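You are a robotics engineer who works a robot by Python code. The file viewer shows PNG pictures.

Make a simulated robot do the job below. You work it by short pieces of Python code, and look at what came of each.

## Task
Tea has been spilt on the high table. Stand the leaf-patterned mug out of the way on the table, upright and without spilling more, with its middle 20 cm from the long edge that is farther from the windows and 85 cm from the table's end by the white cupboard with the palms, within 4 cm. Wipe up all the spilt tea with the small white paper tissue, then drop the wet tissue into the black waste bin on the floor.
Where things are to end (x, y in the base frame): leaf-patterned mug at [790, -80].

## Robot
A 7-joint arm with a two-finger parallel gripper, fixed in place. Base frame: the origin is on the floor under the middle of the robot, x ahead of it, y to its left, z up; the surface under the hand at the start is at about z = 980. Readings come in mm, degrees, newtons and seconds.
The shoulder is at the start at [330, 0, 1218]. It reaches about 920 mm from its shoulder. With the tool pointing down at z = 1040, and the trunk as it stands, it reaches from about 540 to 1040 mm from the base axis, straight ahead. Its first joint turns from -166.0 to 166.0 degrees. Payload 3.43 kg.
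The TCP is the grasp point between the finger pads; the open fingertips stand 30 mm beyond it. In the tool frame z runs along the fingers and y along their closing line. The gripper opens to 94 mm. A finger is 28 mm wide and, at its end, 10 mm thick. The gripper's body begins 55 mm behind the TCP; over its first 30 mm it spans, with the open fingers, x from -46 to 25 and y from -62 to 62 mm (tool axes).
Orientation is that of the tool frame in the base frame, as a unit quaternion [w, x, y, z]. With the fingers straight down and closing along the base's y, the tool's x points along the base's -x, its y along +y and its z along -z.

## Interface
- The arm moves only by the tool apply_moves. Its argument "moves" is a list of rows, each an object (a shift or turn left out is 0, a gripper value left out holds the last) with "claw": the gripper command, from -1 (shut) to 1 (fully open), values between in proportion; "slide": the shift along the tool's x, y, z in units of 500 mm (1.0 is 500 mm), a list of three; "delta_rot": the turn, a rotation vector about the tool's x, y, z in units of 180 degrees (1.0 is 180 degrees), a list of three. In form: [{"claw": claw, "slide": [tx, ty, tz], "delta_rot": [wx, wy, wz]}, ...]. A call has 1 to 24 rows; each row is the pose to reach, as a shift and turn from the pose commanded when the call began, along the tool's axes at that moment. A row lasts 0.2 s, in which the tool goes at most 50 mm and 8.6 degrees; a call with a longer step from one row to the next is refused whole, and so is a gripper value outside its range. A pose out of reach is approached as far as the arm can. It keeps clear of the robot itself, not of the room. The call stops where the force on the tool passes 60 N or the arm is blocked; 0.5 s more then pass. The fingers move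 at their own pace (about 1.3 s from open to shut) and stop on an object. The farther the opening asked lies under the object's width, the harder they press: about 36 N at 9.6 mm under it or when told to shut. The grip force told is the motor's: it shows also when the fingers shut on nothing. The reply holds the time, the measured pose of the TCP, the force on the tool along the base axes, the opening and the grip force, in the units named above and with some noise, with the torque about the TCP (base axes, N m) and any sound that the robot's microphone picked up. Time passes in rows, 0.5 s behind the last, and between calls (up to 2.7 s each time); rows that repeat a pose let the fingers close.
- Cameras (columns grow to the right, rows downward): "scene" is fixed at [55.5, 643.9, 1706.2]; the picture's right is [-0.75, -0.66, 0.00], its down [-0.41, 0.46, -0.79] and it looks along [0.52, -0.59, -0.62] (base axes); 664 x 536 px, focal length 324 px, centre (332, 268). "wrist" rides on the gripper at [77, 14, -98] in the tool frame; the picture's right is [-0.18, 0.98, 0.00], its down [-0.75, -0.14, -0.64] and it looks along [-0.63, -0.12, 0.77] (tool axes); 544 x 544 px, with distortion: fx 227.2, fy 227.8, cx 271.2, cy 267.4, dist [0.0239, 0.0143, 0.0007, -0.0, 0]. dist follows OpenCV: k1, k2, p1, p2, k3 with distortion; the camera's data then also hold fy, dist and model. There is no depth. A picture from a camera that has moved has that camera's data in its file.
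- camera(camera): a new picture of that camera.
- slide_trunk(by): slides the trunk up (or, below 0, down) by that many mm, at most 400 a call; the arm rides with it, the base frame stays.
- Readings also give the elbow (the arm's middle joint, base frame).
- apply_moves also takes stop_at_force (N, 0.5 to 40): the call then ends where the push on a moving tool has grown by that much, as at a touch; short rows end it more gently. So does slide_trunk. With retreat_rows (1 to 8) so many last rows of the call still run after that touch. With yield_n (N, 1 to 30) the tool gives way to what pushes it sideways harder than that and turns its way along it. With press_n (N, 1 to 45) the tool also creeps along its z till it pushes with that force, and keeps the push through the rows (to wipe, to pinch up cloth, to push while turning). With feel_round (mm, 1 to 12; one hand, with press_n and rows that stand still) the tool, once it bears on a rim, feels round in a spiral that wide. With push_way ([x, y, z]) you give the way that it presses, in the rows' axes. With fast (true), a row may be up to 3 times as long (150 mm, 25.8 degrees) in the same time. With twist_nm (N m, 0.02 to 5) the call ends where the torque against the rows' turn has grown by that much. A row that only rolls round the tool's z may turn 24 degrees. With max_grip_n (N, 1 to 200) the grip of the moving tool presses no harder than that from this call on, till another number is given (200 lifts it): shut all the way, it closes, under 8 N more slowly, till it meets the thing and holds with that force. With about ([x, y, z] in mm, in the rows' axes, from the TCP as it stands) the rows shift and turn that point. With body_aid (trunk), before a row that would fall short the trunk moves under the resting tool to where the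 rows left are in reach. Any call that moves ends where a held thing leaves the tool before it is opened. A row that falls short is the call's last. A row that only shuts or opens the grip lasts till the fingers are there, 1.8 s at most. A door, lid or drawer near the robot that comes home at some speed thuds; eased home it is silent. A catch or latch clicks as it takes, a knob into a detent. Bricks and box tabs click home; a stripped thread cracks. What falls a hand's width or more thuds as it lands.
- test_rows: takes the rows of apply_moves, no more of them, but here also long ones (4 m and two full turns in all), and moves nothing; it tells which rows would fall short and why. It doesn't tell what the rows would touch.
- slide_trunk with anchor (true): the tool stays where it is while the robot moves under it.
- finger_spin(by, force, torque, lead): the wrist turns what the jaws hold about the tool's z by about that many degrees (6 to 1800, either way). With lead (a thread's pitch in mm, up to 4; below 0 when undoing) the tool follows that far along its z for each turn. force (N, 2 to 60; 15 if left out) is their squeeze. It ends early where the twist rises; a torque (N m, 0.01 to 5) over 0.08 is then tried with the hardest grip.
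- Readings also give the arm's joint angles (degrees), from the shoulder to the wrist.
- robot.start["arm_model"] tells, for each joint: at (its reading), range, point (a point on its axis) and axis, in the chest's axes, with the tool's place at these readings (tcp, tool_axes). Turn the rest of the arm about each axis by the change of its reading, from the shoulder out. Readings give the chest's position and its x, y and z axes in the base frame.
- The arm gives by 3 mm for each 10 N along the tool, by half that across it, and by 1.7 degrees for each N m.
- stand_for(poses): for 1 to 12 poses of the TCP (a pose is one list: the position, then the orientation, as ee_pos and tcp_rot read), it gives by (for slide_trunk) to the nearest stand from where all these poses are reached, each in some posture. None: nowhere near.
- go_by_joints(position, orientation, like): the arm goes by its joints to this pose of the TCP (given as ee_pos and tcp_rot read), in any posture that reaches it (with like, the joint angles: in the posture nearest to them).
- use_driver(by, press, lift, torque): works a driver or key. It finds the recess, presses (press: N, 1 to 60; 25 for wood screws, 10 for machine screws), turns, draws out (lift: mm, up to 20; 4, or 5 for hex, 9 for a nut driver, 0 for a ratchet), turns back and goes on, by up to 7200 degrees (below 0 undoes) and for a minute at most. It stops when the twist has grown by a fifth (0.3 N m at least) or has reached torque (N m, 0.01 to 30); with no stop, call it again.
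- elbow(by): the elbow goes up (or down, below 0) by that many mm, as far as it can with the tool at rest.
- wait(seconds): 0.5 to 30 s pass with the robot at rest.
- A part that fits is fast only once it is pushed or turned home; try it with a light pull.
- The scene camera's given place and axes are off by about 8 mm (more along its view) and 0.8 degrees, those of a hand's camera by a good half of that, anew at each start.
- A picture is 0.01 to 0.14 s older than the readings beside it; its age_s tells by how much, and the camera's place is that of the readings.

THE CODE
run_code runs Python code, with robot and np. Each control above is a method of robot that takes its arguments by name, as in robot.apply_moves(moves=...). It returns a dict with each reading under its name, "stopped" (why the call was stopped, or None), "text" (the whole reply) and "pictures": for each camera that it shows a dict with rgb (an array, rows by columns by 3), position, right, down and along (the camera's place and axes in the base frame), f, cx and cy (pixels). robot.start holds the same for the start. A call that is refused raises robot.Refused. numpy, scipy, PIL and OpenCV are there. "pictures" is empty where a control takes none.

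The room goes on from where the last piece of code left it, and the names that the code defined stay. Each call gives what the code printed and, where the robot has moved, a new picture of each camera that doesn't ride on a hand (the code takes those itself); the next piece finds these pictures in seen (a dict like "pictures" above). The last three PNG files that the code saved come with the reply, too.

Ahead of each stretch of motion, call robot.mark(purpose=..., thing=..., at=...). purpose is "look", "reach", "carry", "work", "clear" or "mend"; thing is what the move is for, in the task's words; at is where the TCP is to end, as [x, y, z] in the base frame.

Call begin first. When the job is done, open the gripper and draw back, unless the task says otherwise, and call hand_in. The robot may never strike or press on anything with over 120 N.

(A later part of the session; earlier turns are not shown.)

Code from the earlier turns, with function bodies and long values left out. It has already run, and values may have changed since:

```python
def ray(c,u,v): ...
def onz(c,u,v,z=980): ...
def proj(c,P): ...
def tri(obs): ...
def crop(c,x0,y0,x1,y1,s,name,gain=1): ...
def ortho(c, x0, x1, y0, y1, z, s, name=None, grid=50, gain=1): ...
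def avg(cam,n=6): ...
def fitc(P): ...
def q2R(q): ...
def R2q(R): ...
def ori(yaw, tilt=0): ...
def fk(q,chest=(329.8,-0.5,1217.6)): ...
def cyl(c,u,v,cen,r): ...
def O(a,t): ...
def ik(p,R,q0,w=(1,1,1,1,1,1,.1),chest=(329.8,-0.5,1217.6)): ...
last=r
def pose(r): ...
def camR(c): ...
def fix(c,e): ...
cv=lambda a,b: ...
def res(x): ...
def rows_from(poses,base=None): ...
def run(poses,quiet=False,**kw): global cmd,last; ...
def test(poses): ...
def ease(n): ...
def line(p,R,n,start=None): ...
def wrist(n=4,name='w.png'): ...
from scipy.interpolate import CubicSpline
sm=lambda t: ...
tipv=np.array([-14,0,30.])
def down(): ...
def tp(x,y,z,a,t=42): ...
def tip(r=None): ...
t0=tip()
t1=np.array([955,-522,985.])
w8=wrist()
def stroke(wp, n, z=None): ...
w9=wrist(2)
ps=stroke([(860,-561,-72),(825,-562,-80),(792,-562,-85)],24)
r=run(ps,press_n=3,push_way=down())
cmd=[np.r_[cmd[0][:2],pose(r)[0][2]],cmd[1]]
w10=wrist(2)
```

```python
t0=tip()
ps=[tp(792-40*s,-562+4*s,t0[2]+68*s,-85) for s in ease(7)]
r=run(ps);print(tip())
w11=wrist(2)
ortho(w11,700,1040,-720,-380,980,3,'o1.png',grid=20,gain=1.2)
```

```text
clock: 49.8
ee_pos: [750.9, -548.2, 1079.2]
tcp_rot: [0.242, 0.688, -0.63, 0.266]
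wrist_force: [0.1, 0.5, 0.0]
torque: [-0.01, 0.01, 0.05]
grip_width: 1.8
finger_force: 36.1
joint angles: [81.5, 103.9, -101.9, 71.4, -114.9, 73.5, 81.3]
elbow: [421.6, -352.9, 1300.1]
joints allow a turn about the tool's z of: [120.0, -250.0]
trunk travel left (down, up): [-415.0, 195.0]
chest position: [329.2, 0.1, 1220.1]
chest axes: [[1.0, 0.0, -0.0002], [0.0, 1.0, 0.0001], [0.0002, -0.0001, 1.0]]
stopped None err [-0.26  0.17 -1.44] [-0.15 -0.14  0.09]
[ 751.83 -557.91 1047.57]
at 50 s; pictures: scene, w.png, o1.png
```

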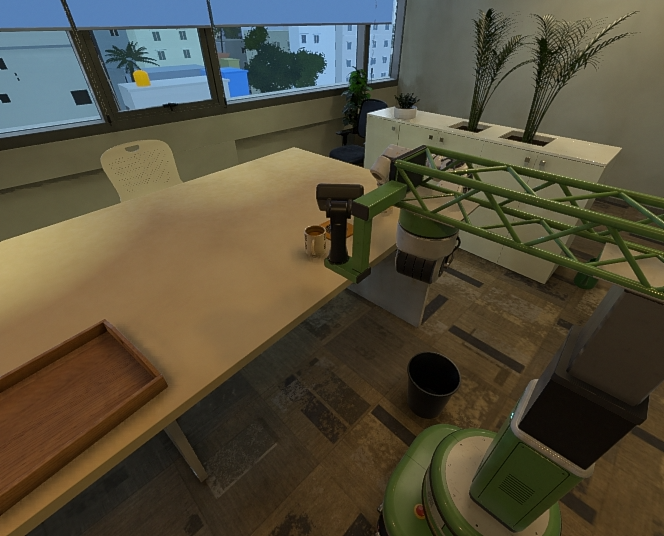

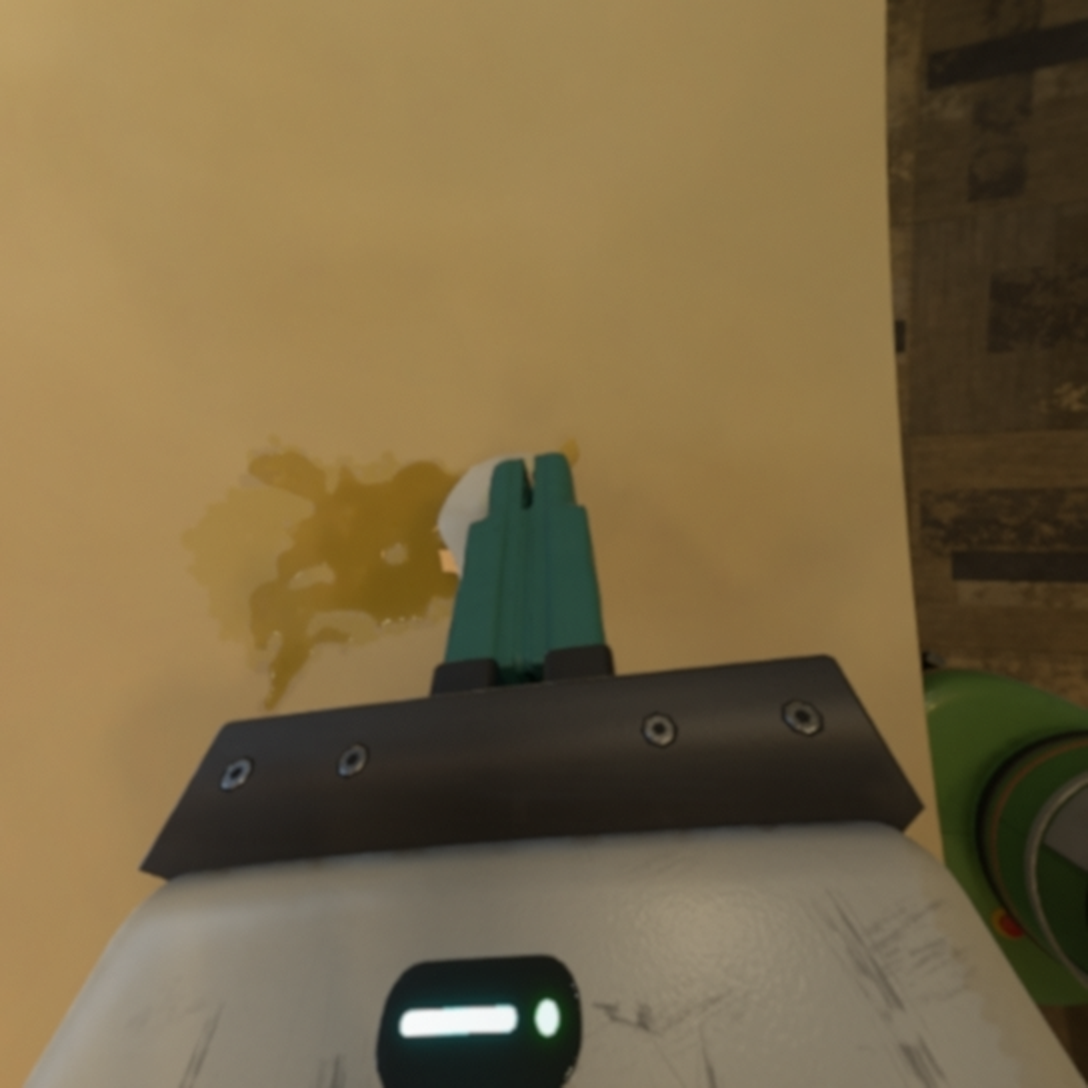

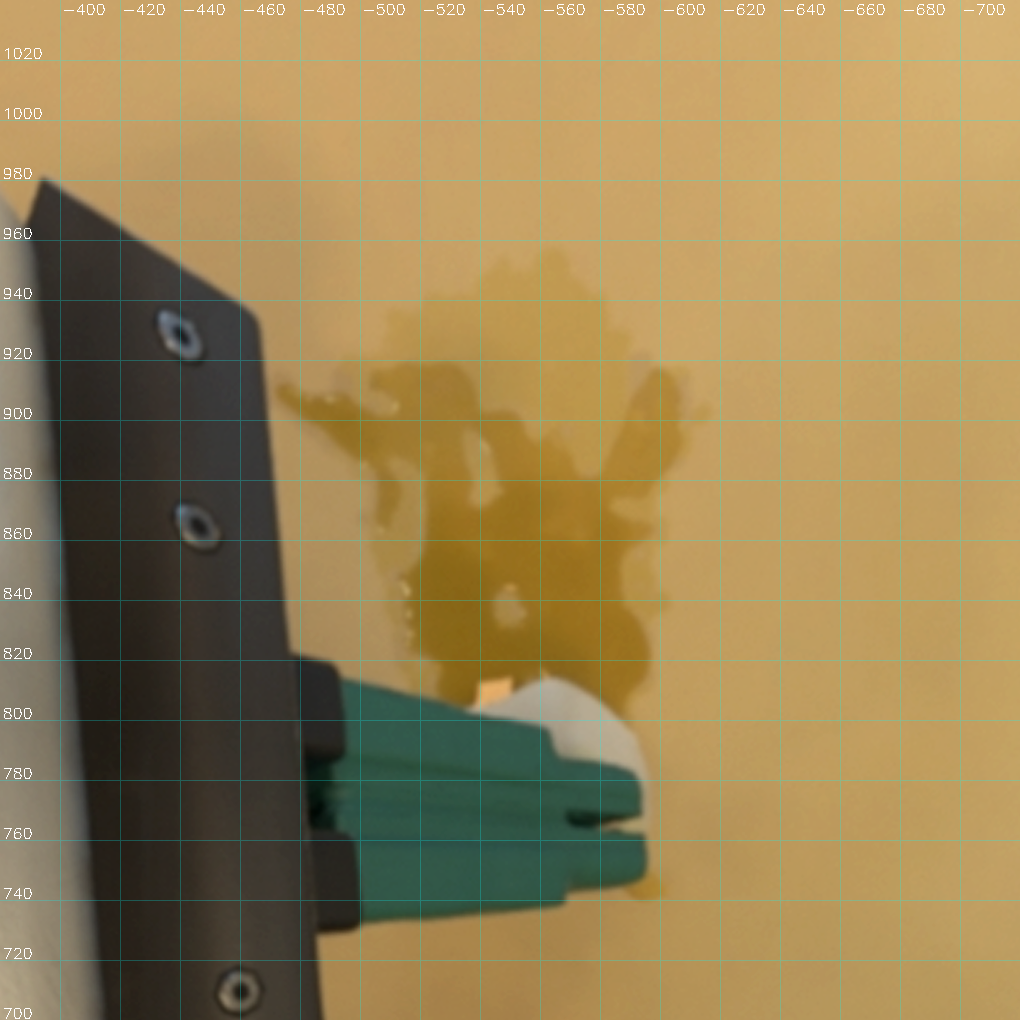

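```python
def samp(c,x,y):
    u,v=proj(c,np.array([x,y,980.]))[0];u=int(round(u));v=int(round(v))
    return c['rgb'][v-1:v+2,u-1:u+2].reshape(-1,3).mean(0)
def od(c,p,ref): 
    A=samp(c,*p);B=samp(c,*ref);return A,B,-2.2*np.log(np.maximum(A,1)/B)
print('orig',od(w8,(835,-578),(835,-610)));print('orig ring',od(w8,(940,-555),(960,-580)));print('orig',od(w9,(830,-560),(795,-580)))
for p in [(860,-560),(825,-570),(830,-530),(905,-525),(895,-597),(935,-560),(915,-570),(860,-512)]: print(p,od(w11,p,(p[0],-625)))
crop(w11,60,190,330,370,5,'c0.png',1.3)
crop(w10,40,180,310,380,5,'c1.png',1.3)
s1=avg('scene',3);crop(s1,330,140,430,240,10,'c2.png',1.3)
```

```text
orig (array([106.22,  71.78,   1.  ]), array([138.33, 111.56,  67.11]), array([0.58, 0.97, 9.25]))
orig ring (array([101.89,  69.67,   3.33]), array([144.67, 116.78,  73.44]), array([0.77, 1.14, 6.8 ]))
orig (array([98.33, 70.11,  9.44]), array([154.78, 124.11,  72.33]), array([1.  , 1.26, 4.48]))
(860, -560) (array([129.78,  95.44,  25.78]), array([161.78, 131.11,  80.  ]), array([0.48, 0.7 , 2.49]))
(825, -570) (array([120.  ,  89.44,  23.22]), array([160.89, 131.89,  80.  ]), array([0.65, 0.85, 2.72]))
(830, -530) (array([114.  ,  86.  ,  19.44]), array([161.  , 130.89,  79.33]), array([0.76, 0.92, 3.09]))
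(905, -525) (array([134.11, 103.44,  41.33]), array([163.89, 133.56,  83.89]), array([0.44, 0.56, 1.56]))
(895, -597) (array([147.  , 111.22,  43.33]), array([163.89, 132.78,  82.44]), array([0.24, 0.39, 1.42]))
(935, -560) (array([159.33, 127.89,  67.22]), array([168.  , 138.  ,  87.22]), array([0.12, 0.17, 0.57]))
(915, -570) (array([157.33, 125.11,  64.56]), array([165.33, 135.56,  85.56]), array([0.11, 0.18, 0.62]))
(860, -512) (array([139.67, 113.67,  58.44]), array([161.78, 131.11,  80.  ]), array([0.32, 0.31, 0.69]))
at 50 s; pictures: c0.png, c1.png, c2.png
```

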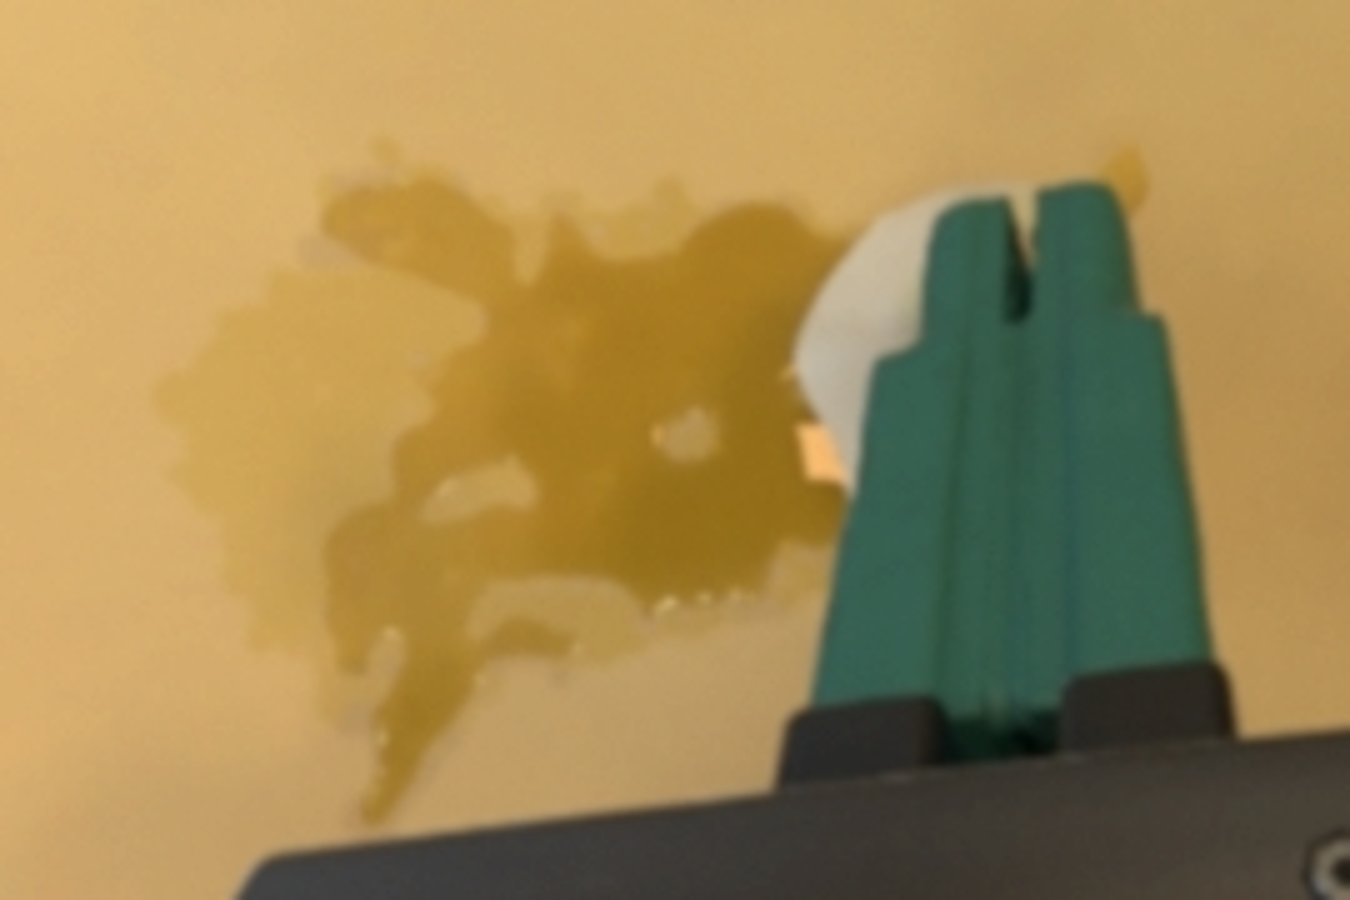

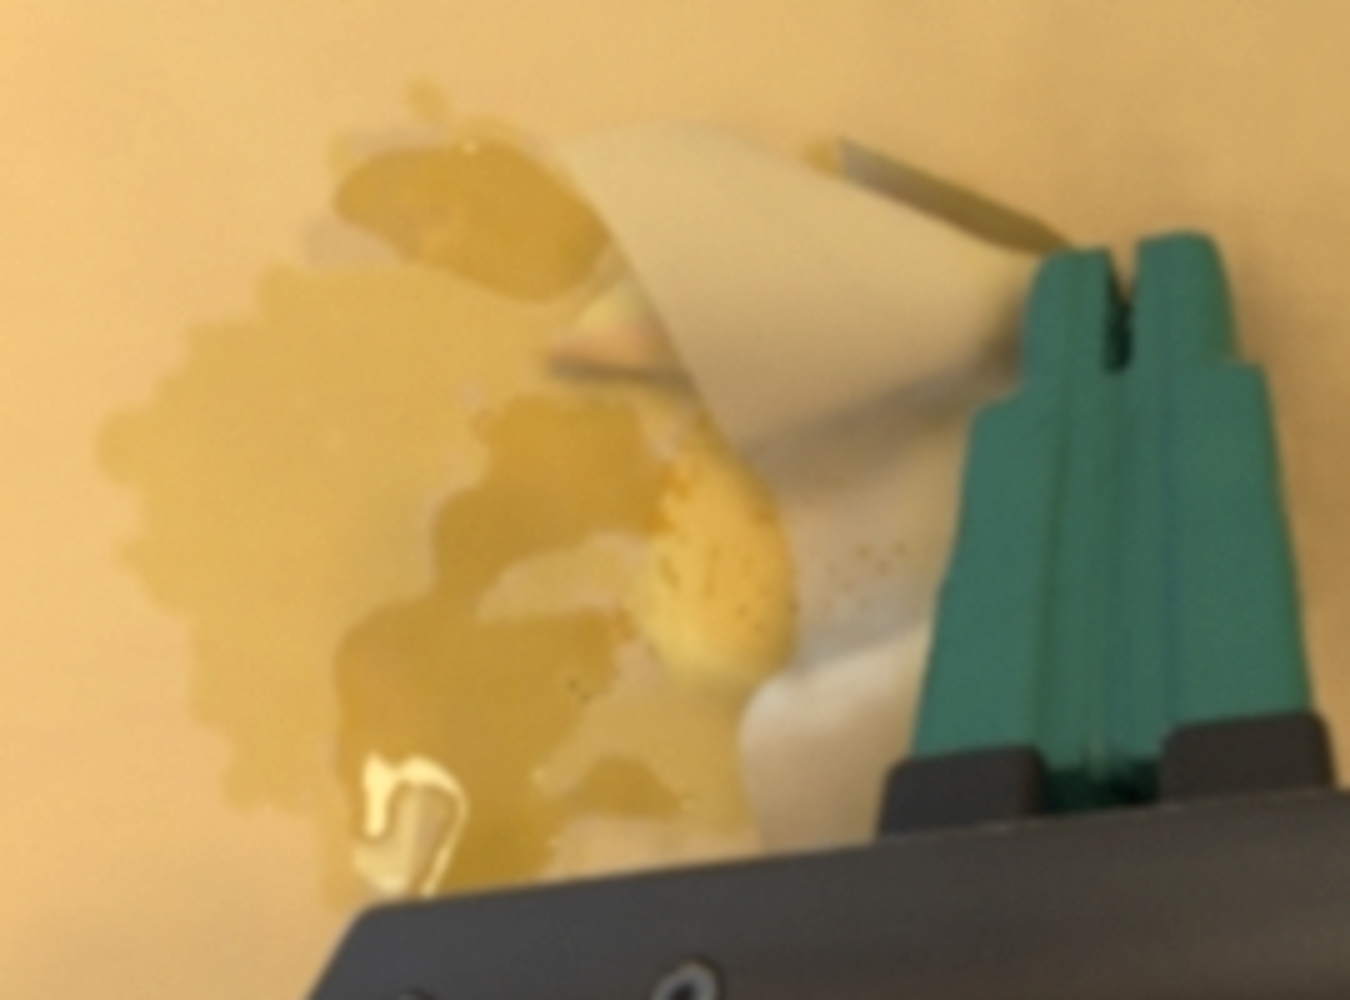

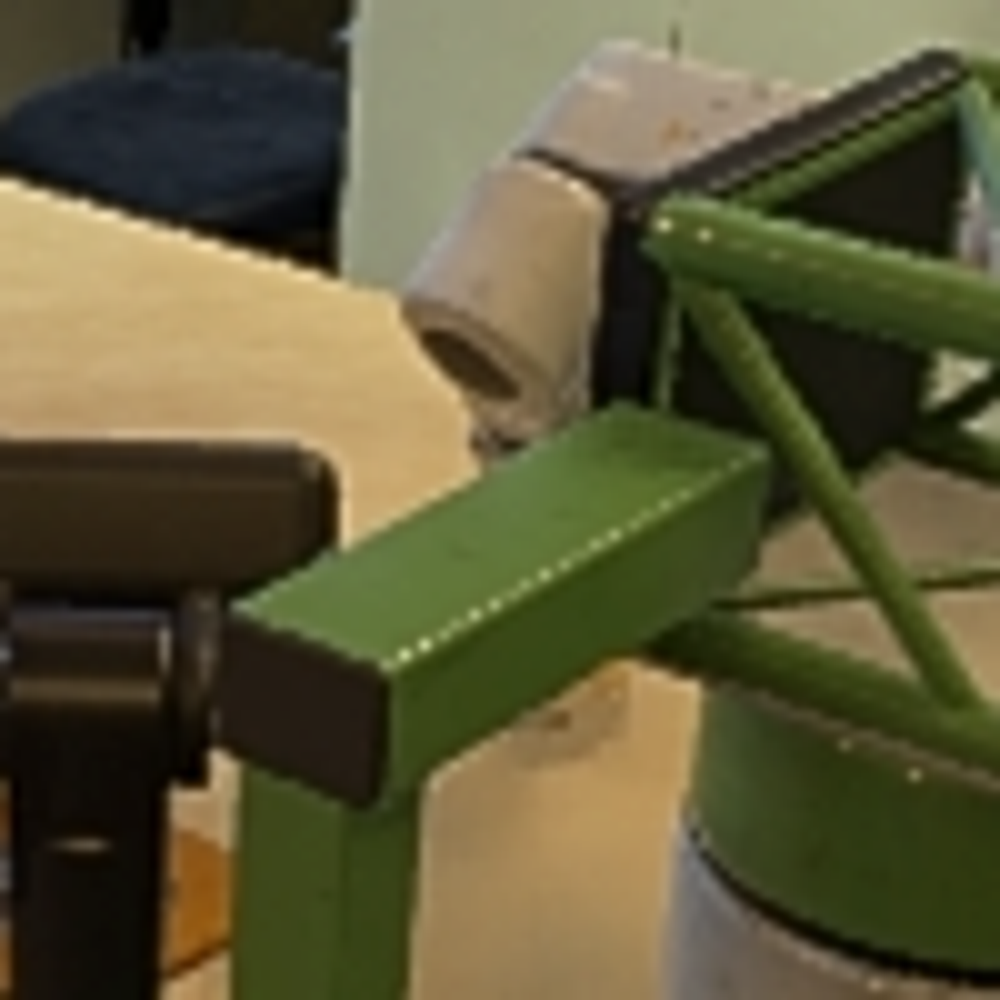

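```python
cmd[0]=np.r_[cmd[0][:2],pose(last)[0][2]]
t0=tip()
ps=[tp(752+78*s,-558-2*s,t0[2]+(984-t0[2])*s**1.4,-85) for s in ease(10)]
robot.mark(purpose='work',thing='spilt tea',at=tp(885,-560,981,-80)[0].tolist())
r=run(ps,quiet=True);print(tip())
c=wrist(1,None);ortho(c,700,1040,-720,-380,980,3,'o0.png',grid=20,gain=1.2)
def wipe(wp,n,f=3):
    global cmd
    ps=stroke(wp,n)
    tx=robot.test_rows(moves=rows_from(ps))['text']
    if 'every row' not in tx: print(tx); raise RuntimeError('reach')
    r=run(ps,quiet=True,press_n=f,push_way=down());print(r['clock'],tip(),r['wrist_force'],r['grip_width'])
    cmd=[np.r_[cmd[0][:2],pose(r)[0][2]],cmd[1]]
wipe([(830,-560,-85),(880,-560,-80)],24)
c=wrist(2);ortho(c,700,1040,-720,-380,980,3,'o1.png',grid=20,gain=1.2);w12=c
```

```text
stopped None err [-1.36  0.47  0.04] [-0.16  0.01  0.03]
[ 828.64 -559.62  984.06]
stopped None err [-1.32 -0.02 -2.56] [-0.22  0.31  0.13]
57.3 [ 878.53 -560.14  981.47] [-0.5, -0.5, 1.7] 1.8
at 57 s; pictures: scene, o0.png, w.png, o1.png
```

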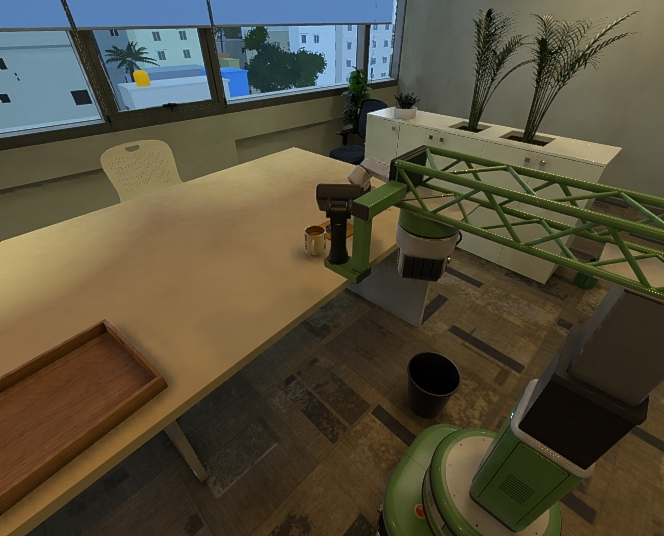

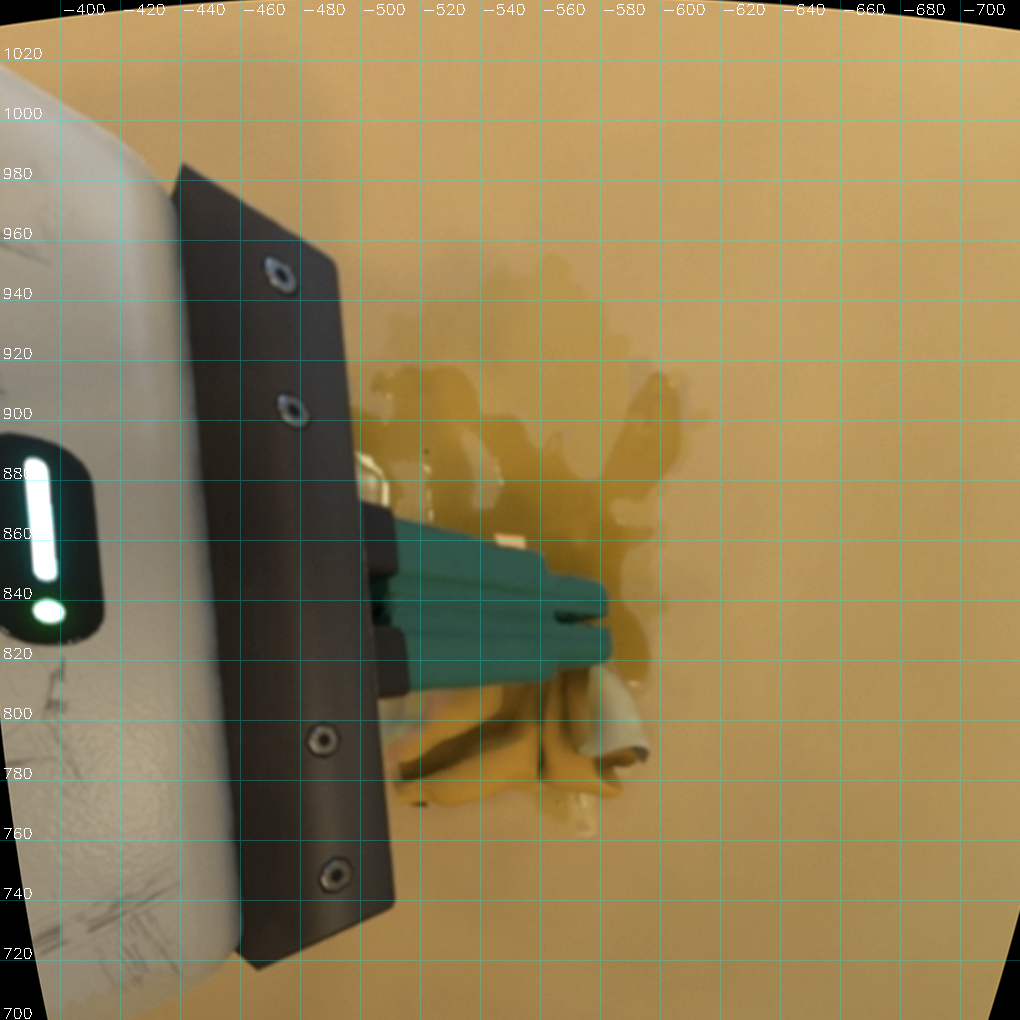

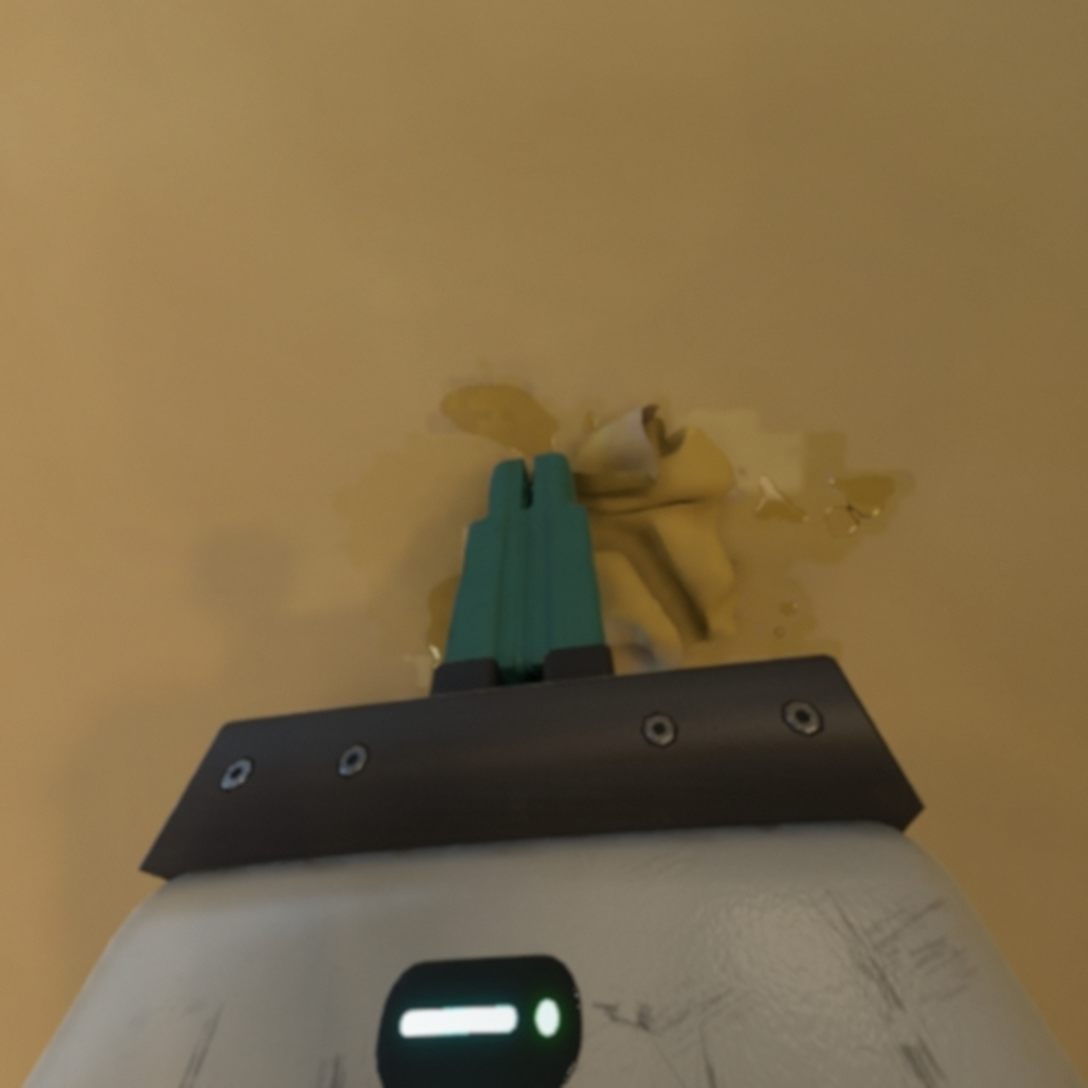

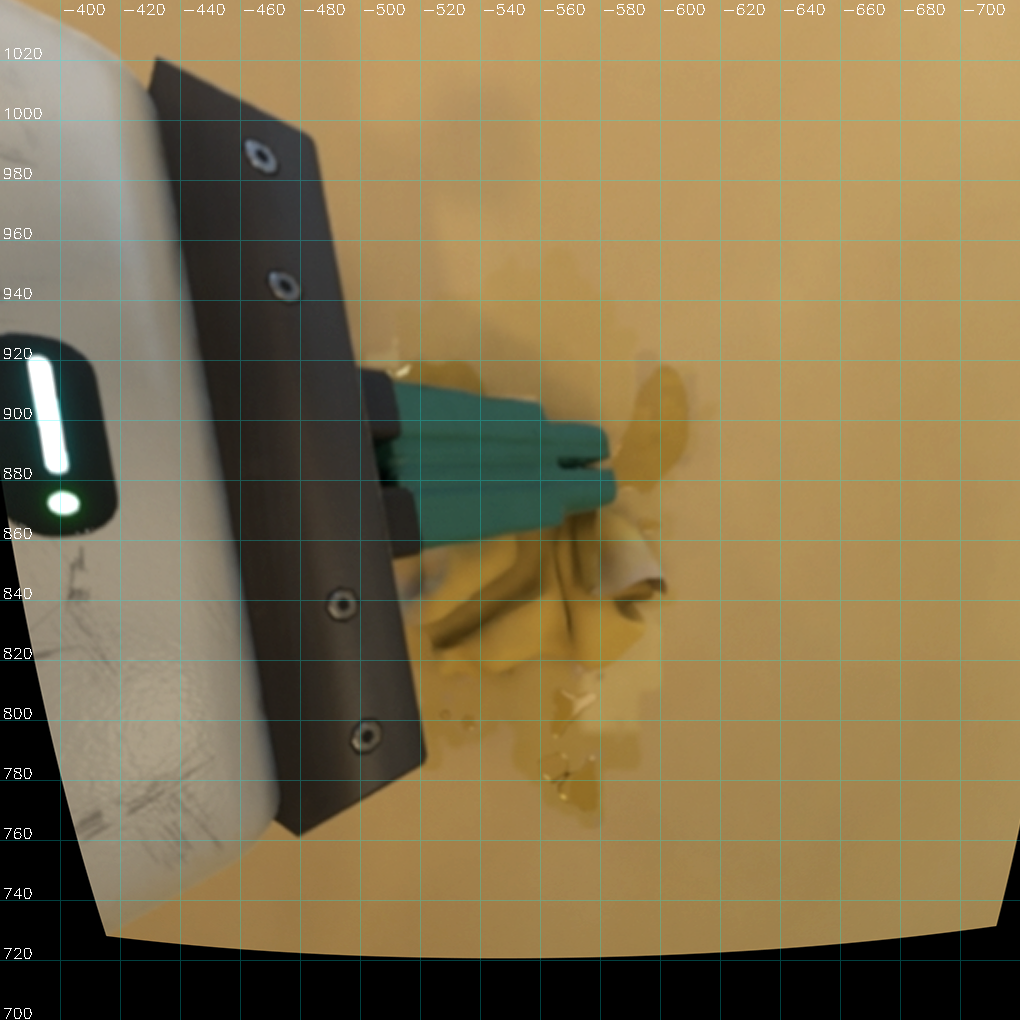

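```python
r=robot.wait(seconds=4)
c=wrist(2,None);ortho(c,700,1040,-720,-380,980,3,'o0.png',grid=20,gain=1.2)
print(od(c,(935,-560),(935,-620)),od(w12,(935,-560),(935,-620)))
robot.mark(purpose='work',thing='spilt tea',at=tp(930,-568,981,-60)[0].tolist())
for a_ in (-70,-65,-60,-55): print(a_,robot.test_rows(moves=rows_from(stroke([(880,-560,-80),(905,-567,(a_-80)/2),(925,-570,a_)],24)))['text'])
```

```text
(array([148.11, 120.22,  70.78]), array([154.56, 126.67,  79.89]), array([0.09, 0.11, 0.27])) (array([147.33, 118.67,  68.  ]), array([155.33, 127.  ,  79.89]), array([0.12, 0.15, 0.35]))
-70 every row is in reach
-65 every row is in reach
-60 every row is in reach
-55 every row is in reach
at 61 s; pictures: scene, o0.png
```

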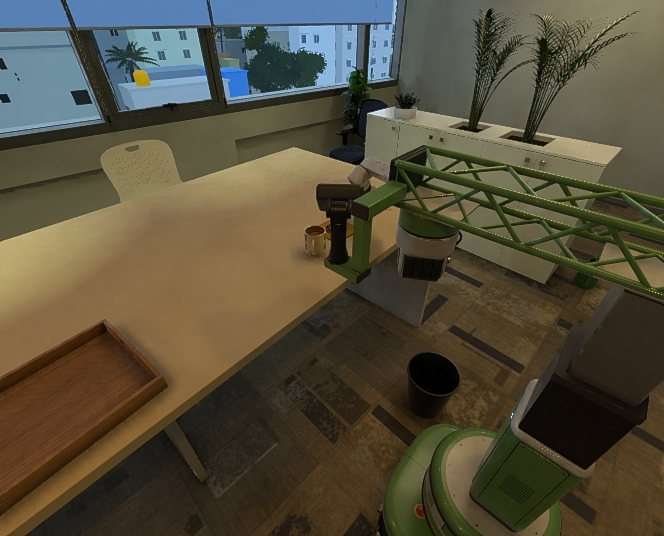

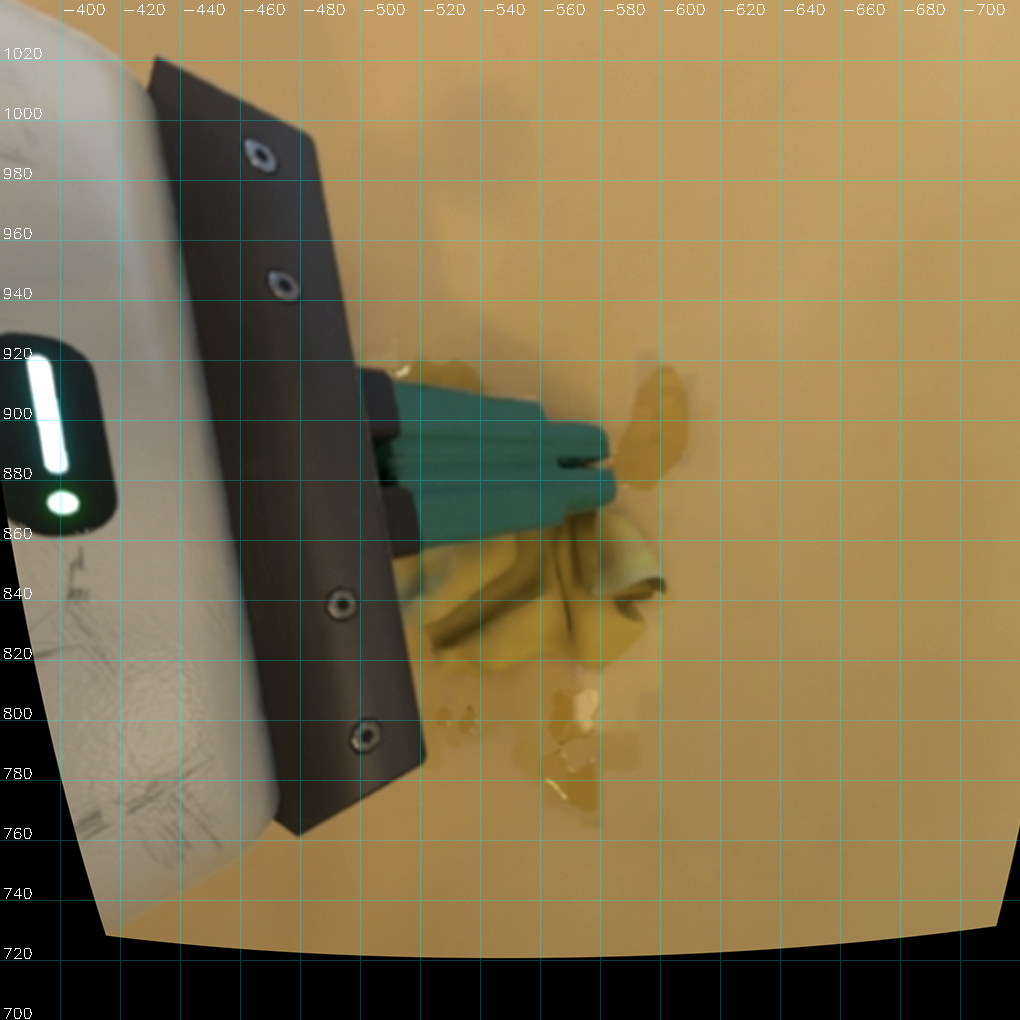

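```python
robot.mark(purpose='work',thing='spilt tea',at=tp(922,-587,981,-58)[0].tolist())
wipe([(880,-560,-80),(897,-580,-68),(922,-587,-58)],24)
c=wrist(2);ortho(c,700,1040,-720,-380,980,3,'o1.png',grid=20,gain=1.2)
```

```text
stopped None err [-0.98  1.9  -0.8 ] [-0.19  0.3   0.07]
66.5 [ 920.87 -585.2   980.64] [-1.5, -0.6, 2.7] 1.8
at 67 s; pictures: scene, w.png, o1.png
```

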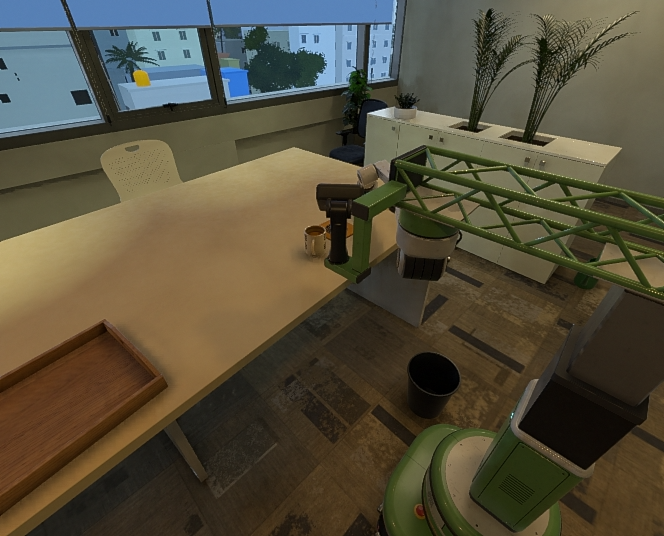

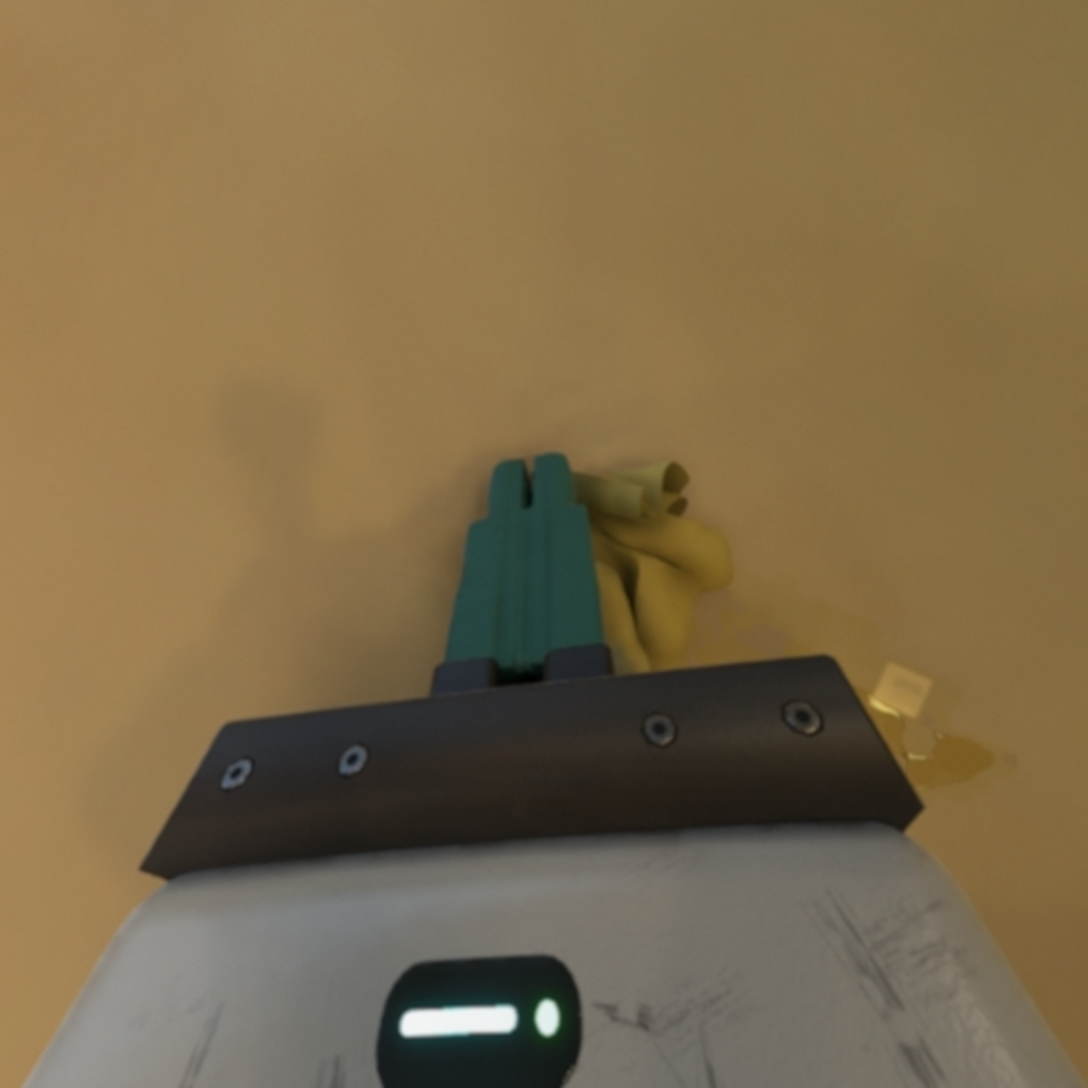

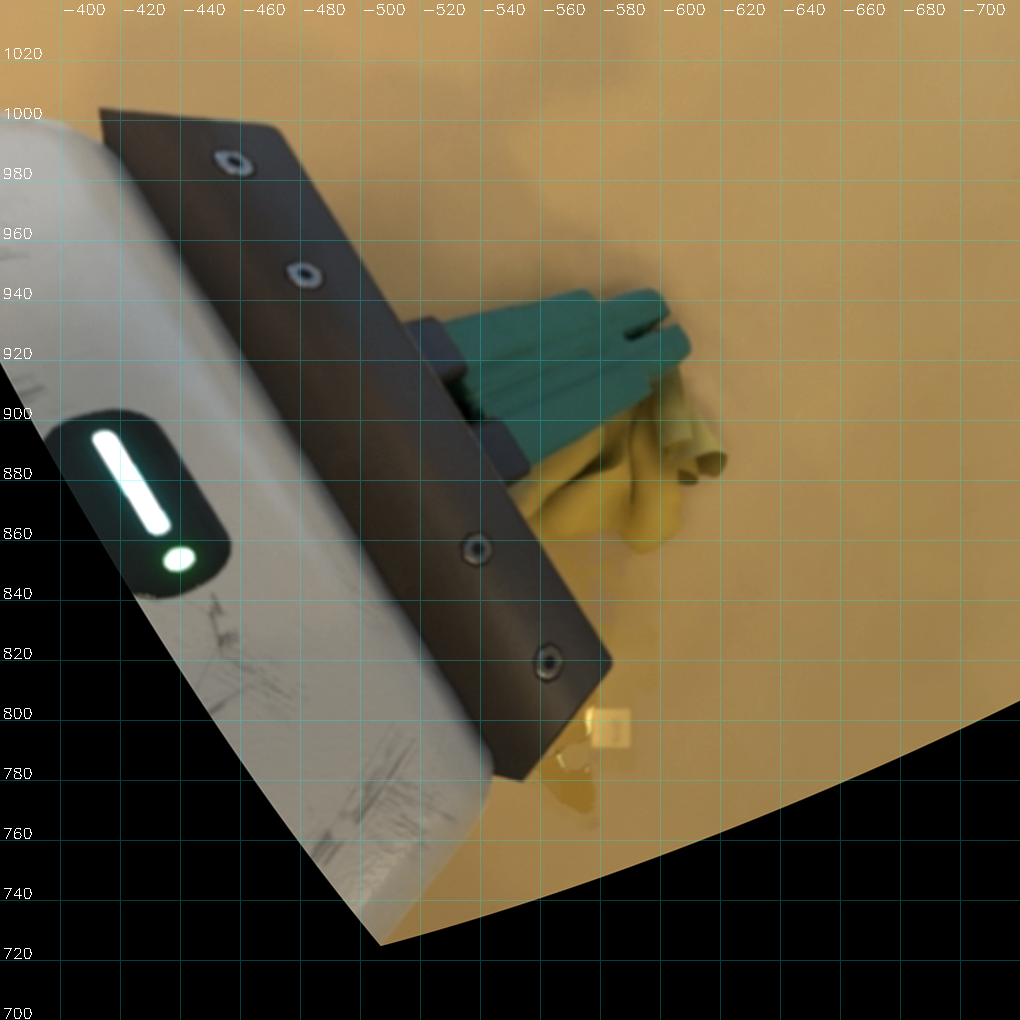

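```python
robot.mark(purpose='work',thing='spilt tea',at=tp(908,-450,981,0)[0].tolist())
wipe([(922,-587,-58),(934,-576,-46),(934,-555,-32),(922,-525,-18)],24)
c=wrist(1,None);ortho(c,700,1040,-720,-380,980,3,'o0.png',grid=20,gain=1.2)
wipe([(922,-525,-18),(910,-488,-6),(908,-450,0)],24)
c=wrist(2);ortho(c,700,1040,-720,-380,980,3,'o1.png',grid=20,gain=1.2)
```

```text
stopped None err [-0.7   0.91  0.4 ] [-0.04 -0.    0.11]
72.0 [ 921.3  -524.09  981.04] [-0.7, -1.0, 3.6] 1.8
stopped None err [-1.03  1.4   0.1 ] [-0.08  0.06  0.21]
77.1 [ 906.94 -448.61  981.13] [-1.5, -0.5, 3.7] 1.8
at 77 s; pictures: scene, o0.png, w.png, o1.png
```

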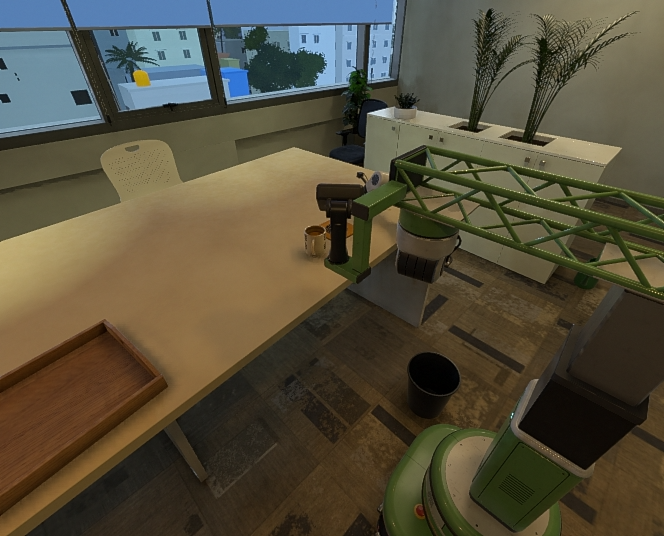

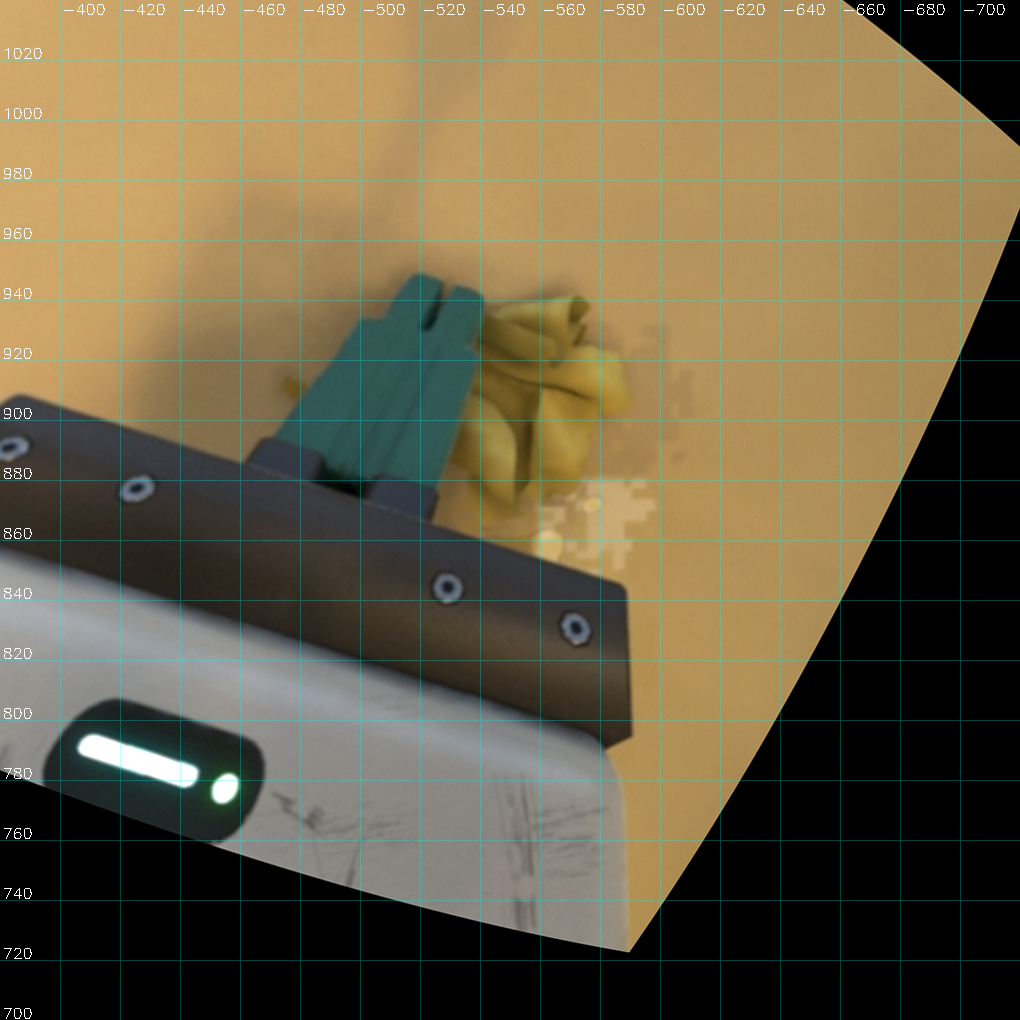

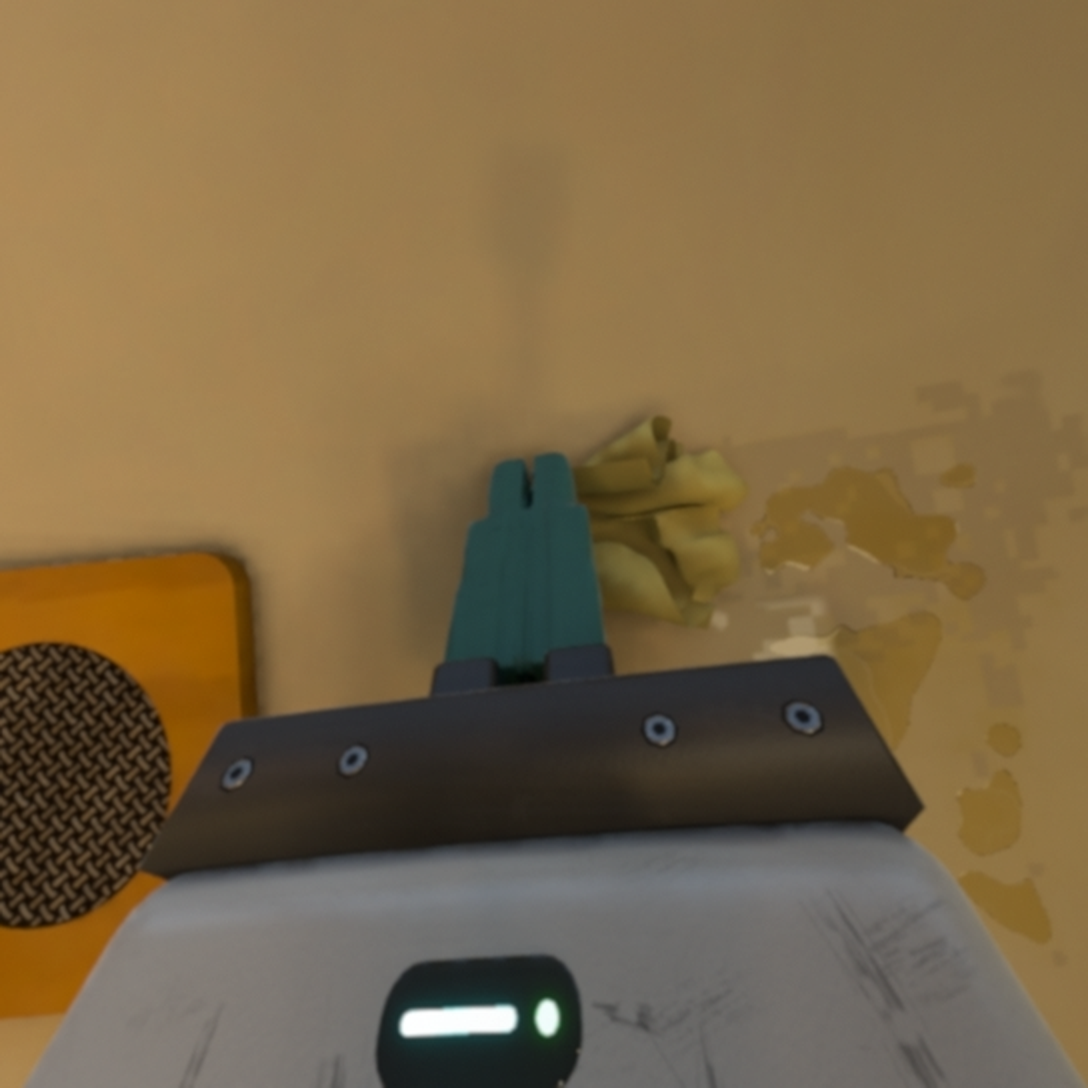

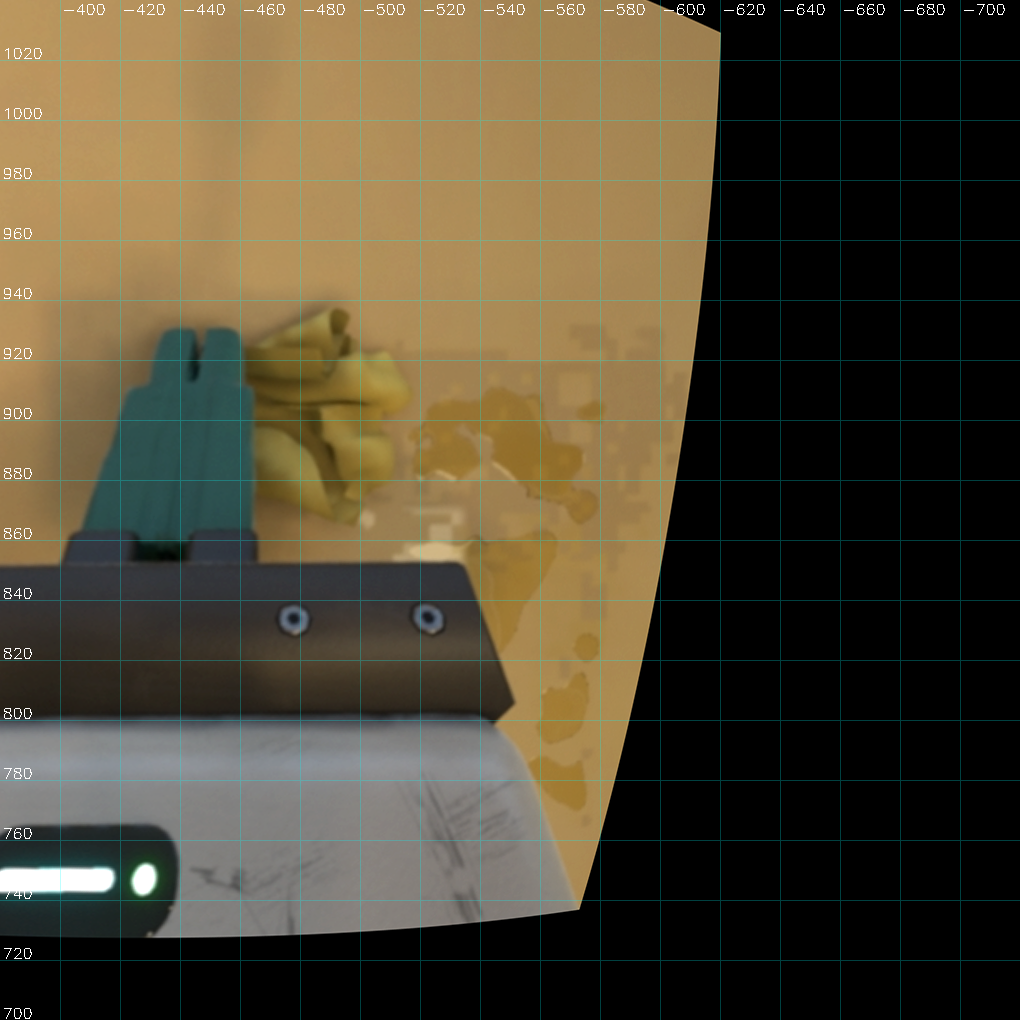

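```python
w13=c
for p in [(895,-550),(850,-550),(803,-568),(778,-568)]: print(p,od(w13,p,(p[0],-585))[2])
r=robot.wait(seconds=5)
t0=tip()
robot.mark(purpose='work',thing='spilt tea',at=tp(870,-552,981,-65)[0].tolist())
ps=[tp(908+42*s,-450-30*s,t0[2]+70*min(1,s*1.25)**0.8,-40*s) for s in ease(9)]
r=run(ps,quiet=True);print(tip())
c=wrist(3);ortho(c,700,1040,-720,-380,980,3,'o1.png',grid=20,gain=1.2);w14=c
```

```text
(895, -550) [0.1  0.21 1.22]
(850, -550) [0.12 0.2  0.92]
(803, -568) [0.13 0.24 0.97]
code24:4: RuntimeWarning: Mean of empty slice.
  return c['rgb'][v-1:v+2,u-1:u+2].reshape(-1,3).mean(0)
numpy/_core/_methods.py:136: RuntimeWarning: invalid value encountered in divide
  ret = um.true_divide(
(778, -568) [nan nan nan]
stopped None err [-1.09  2.38 -0.59] [-0.33  0.24  0.25]
[ 948.8  -477.77 1050.54]
at 85 s; pictures: scene, w.png, o1.png
```

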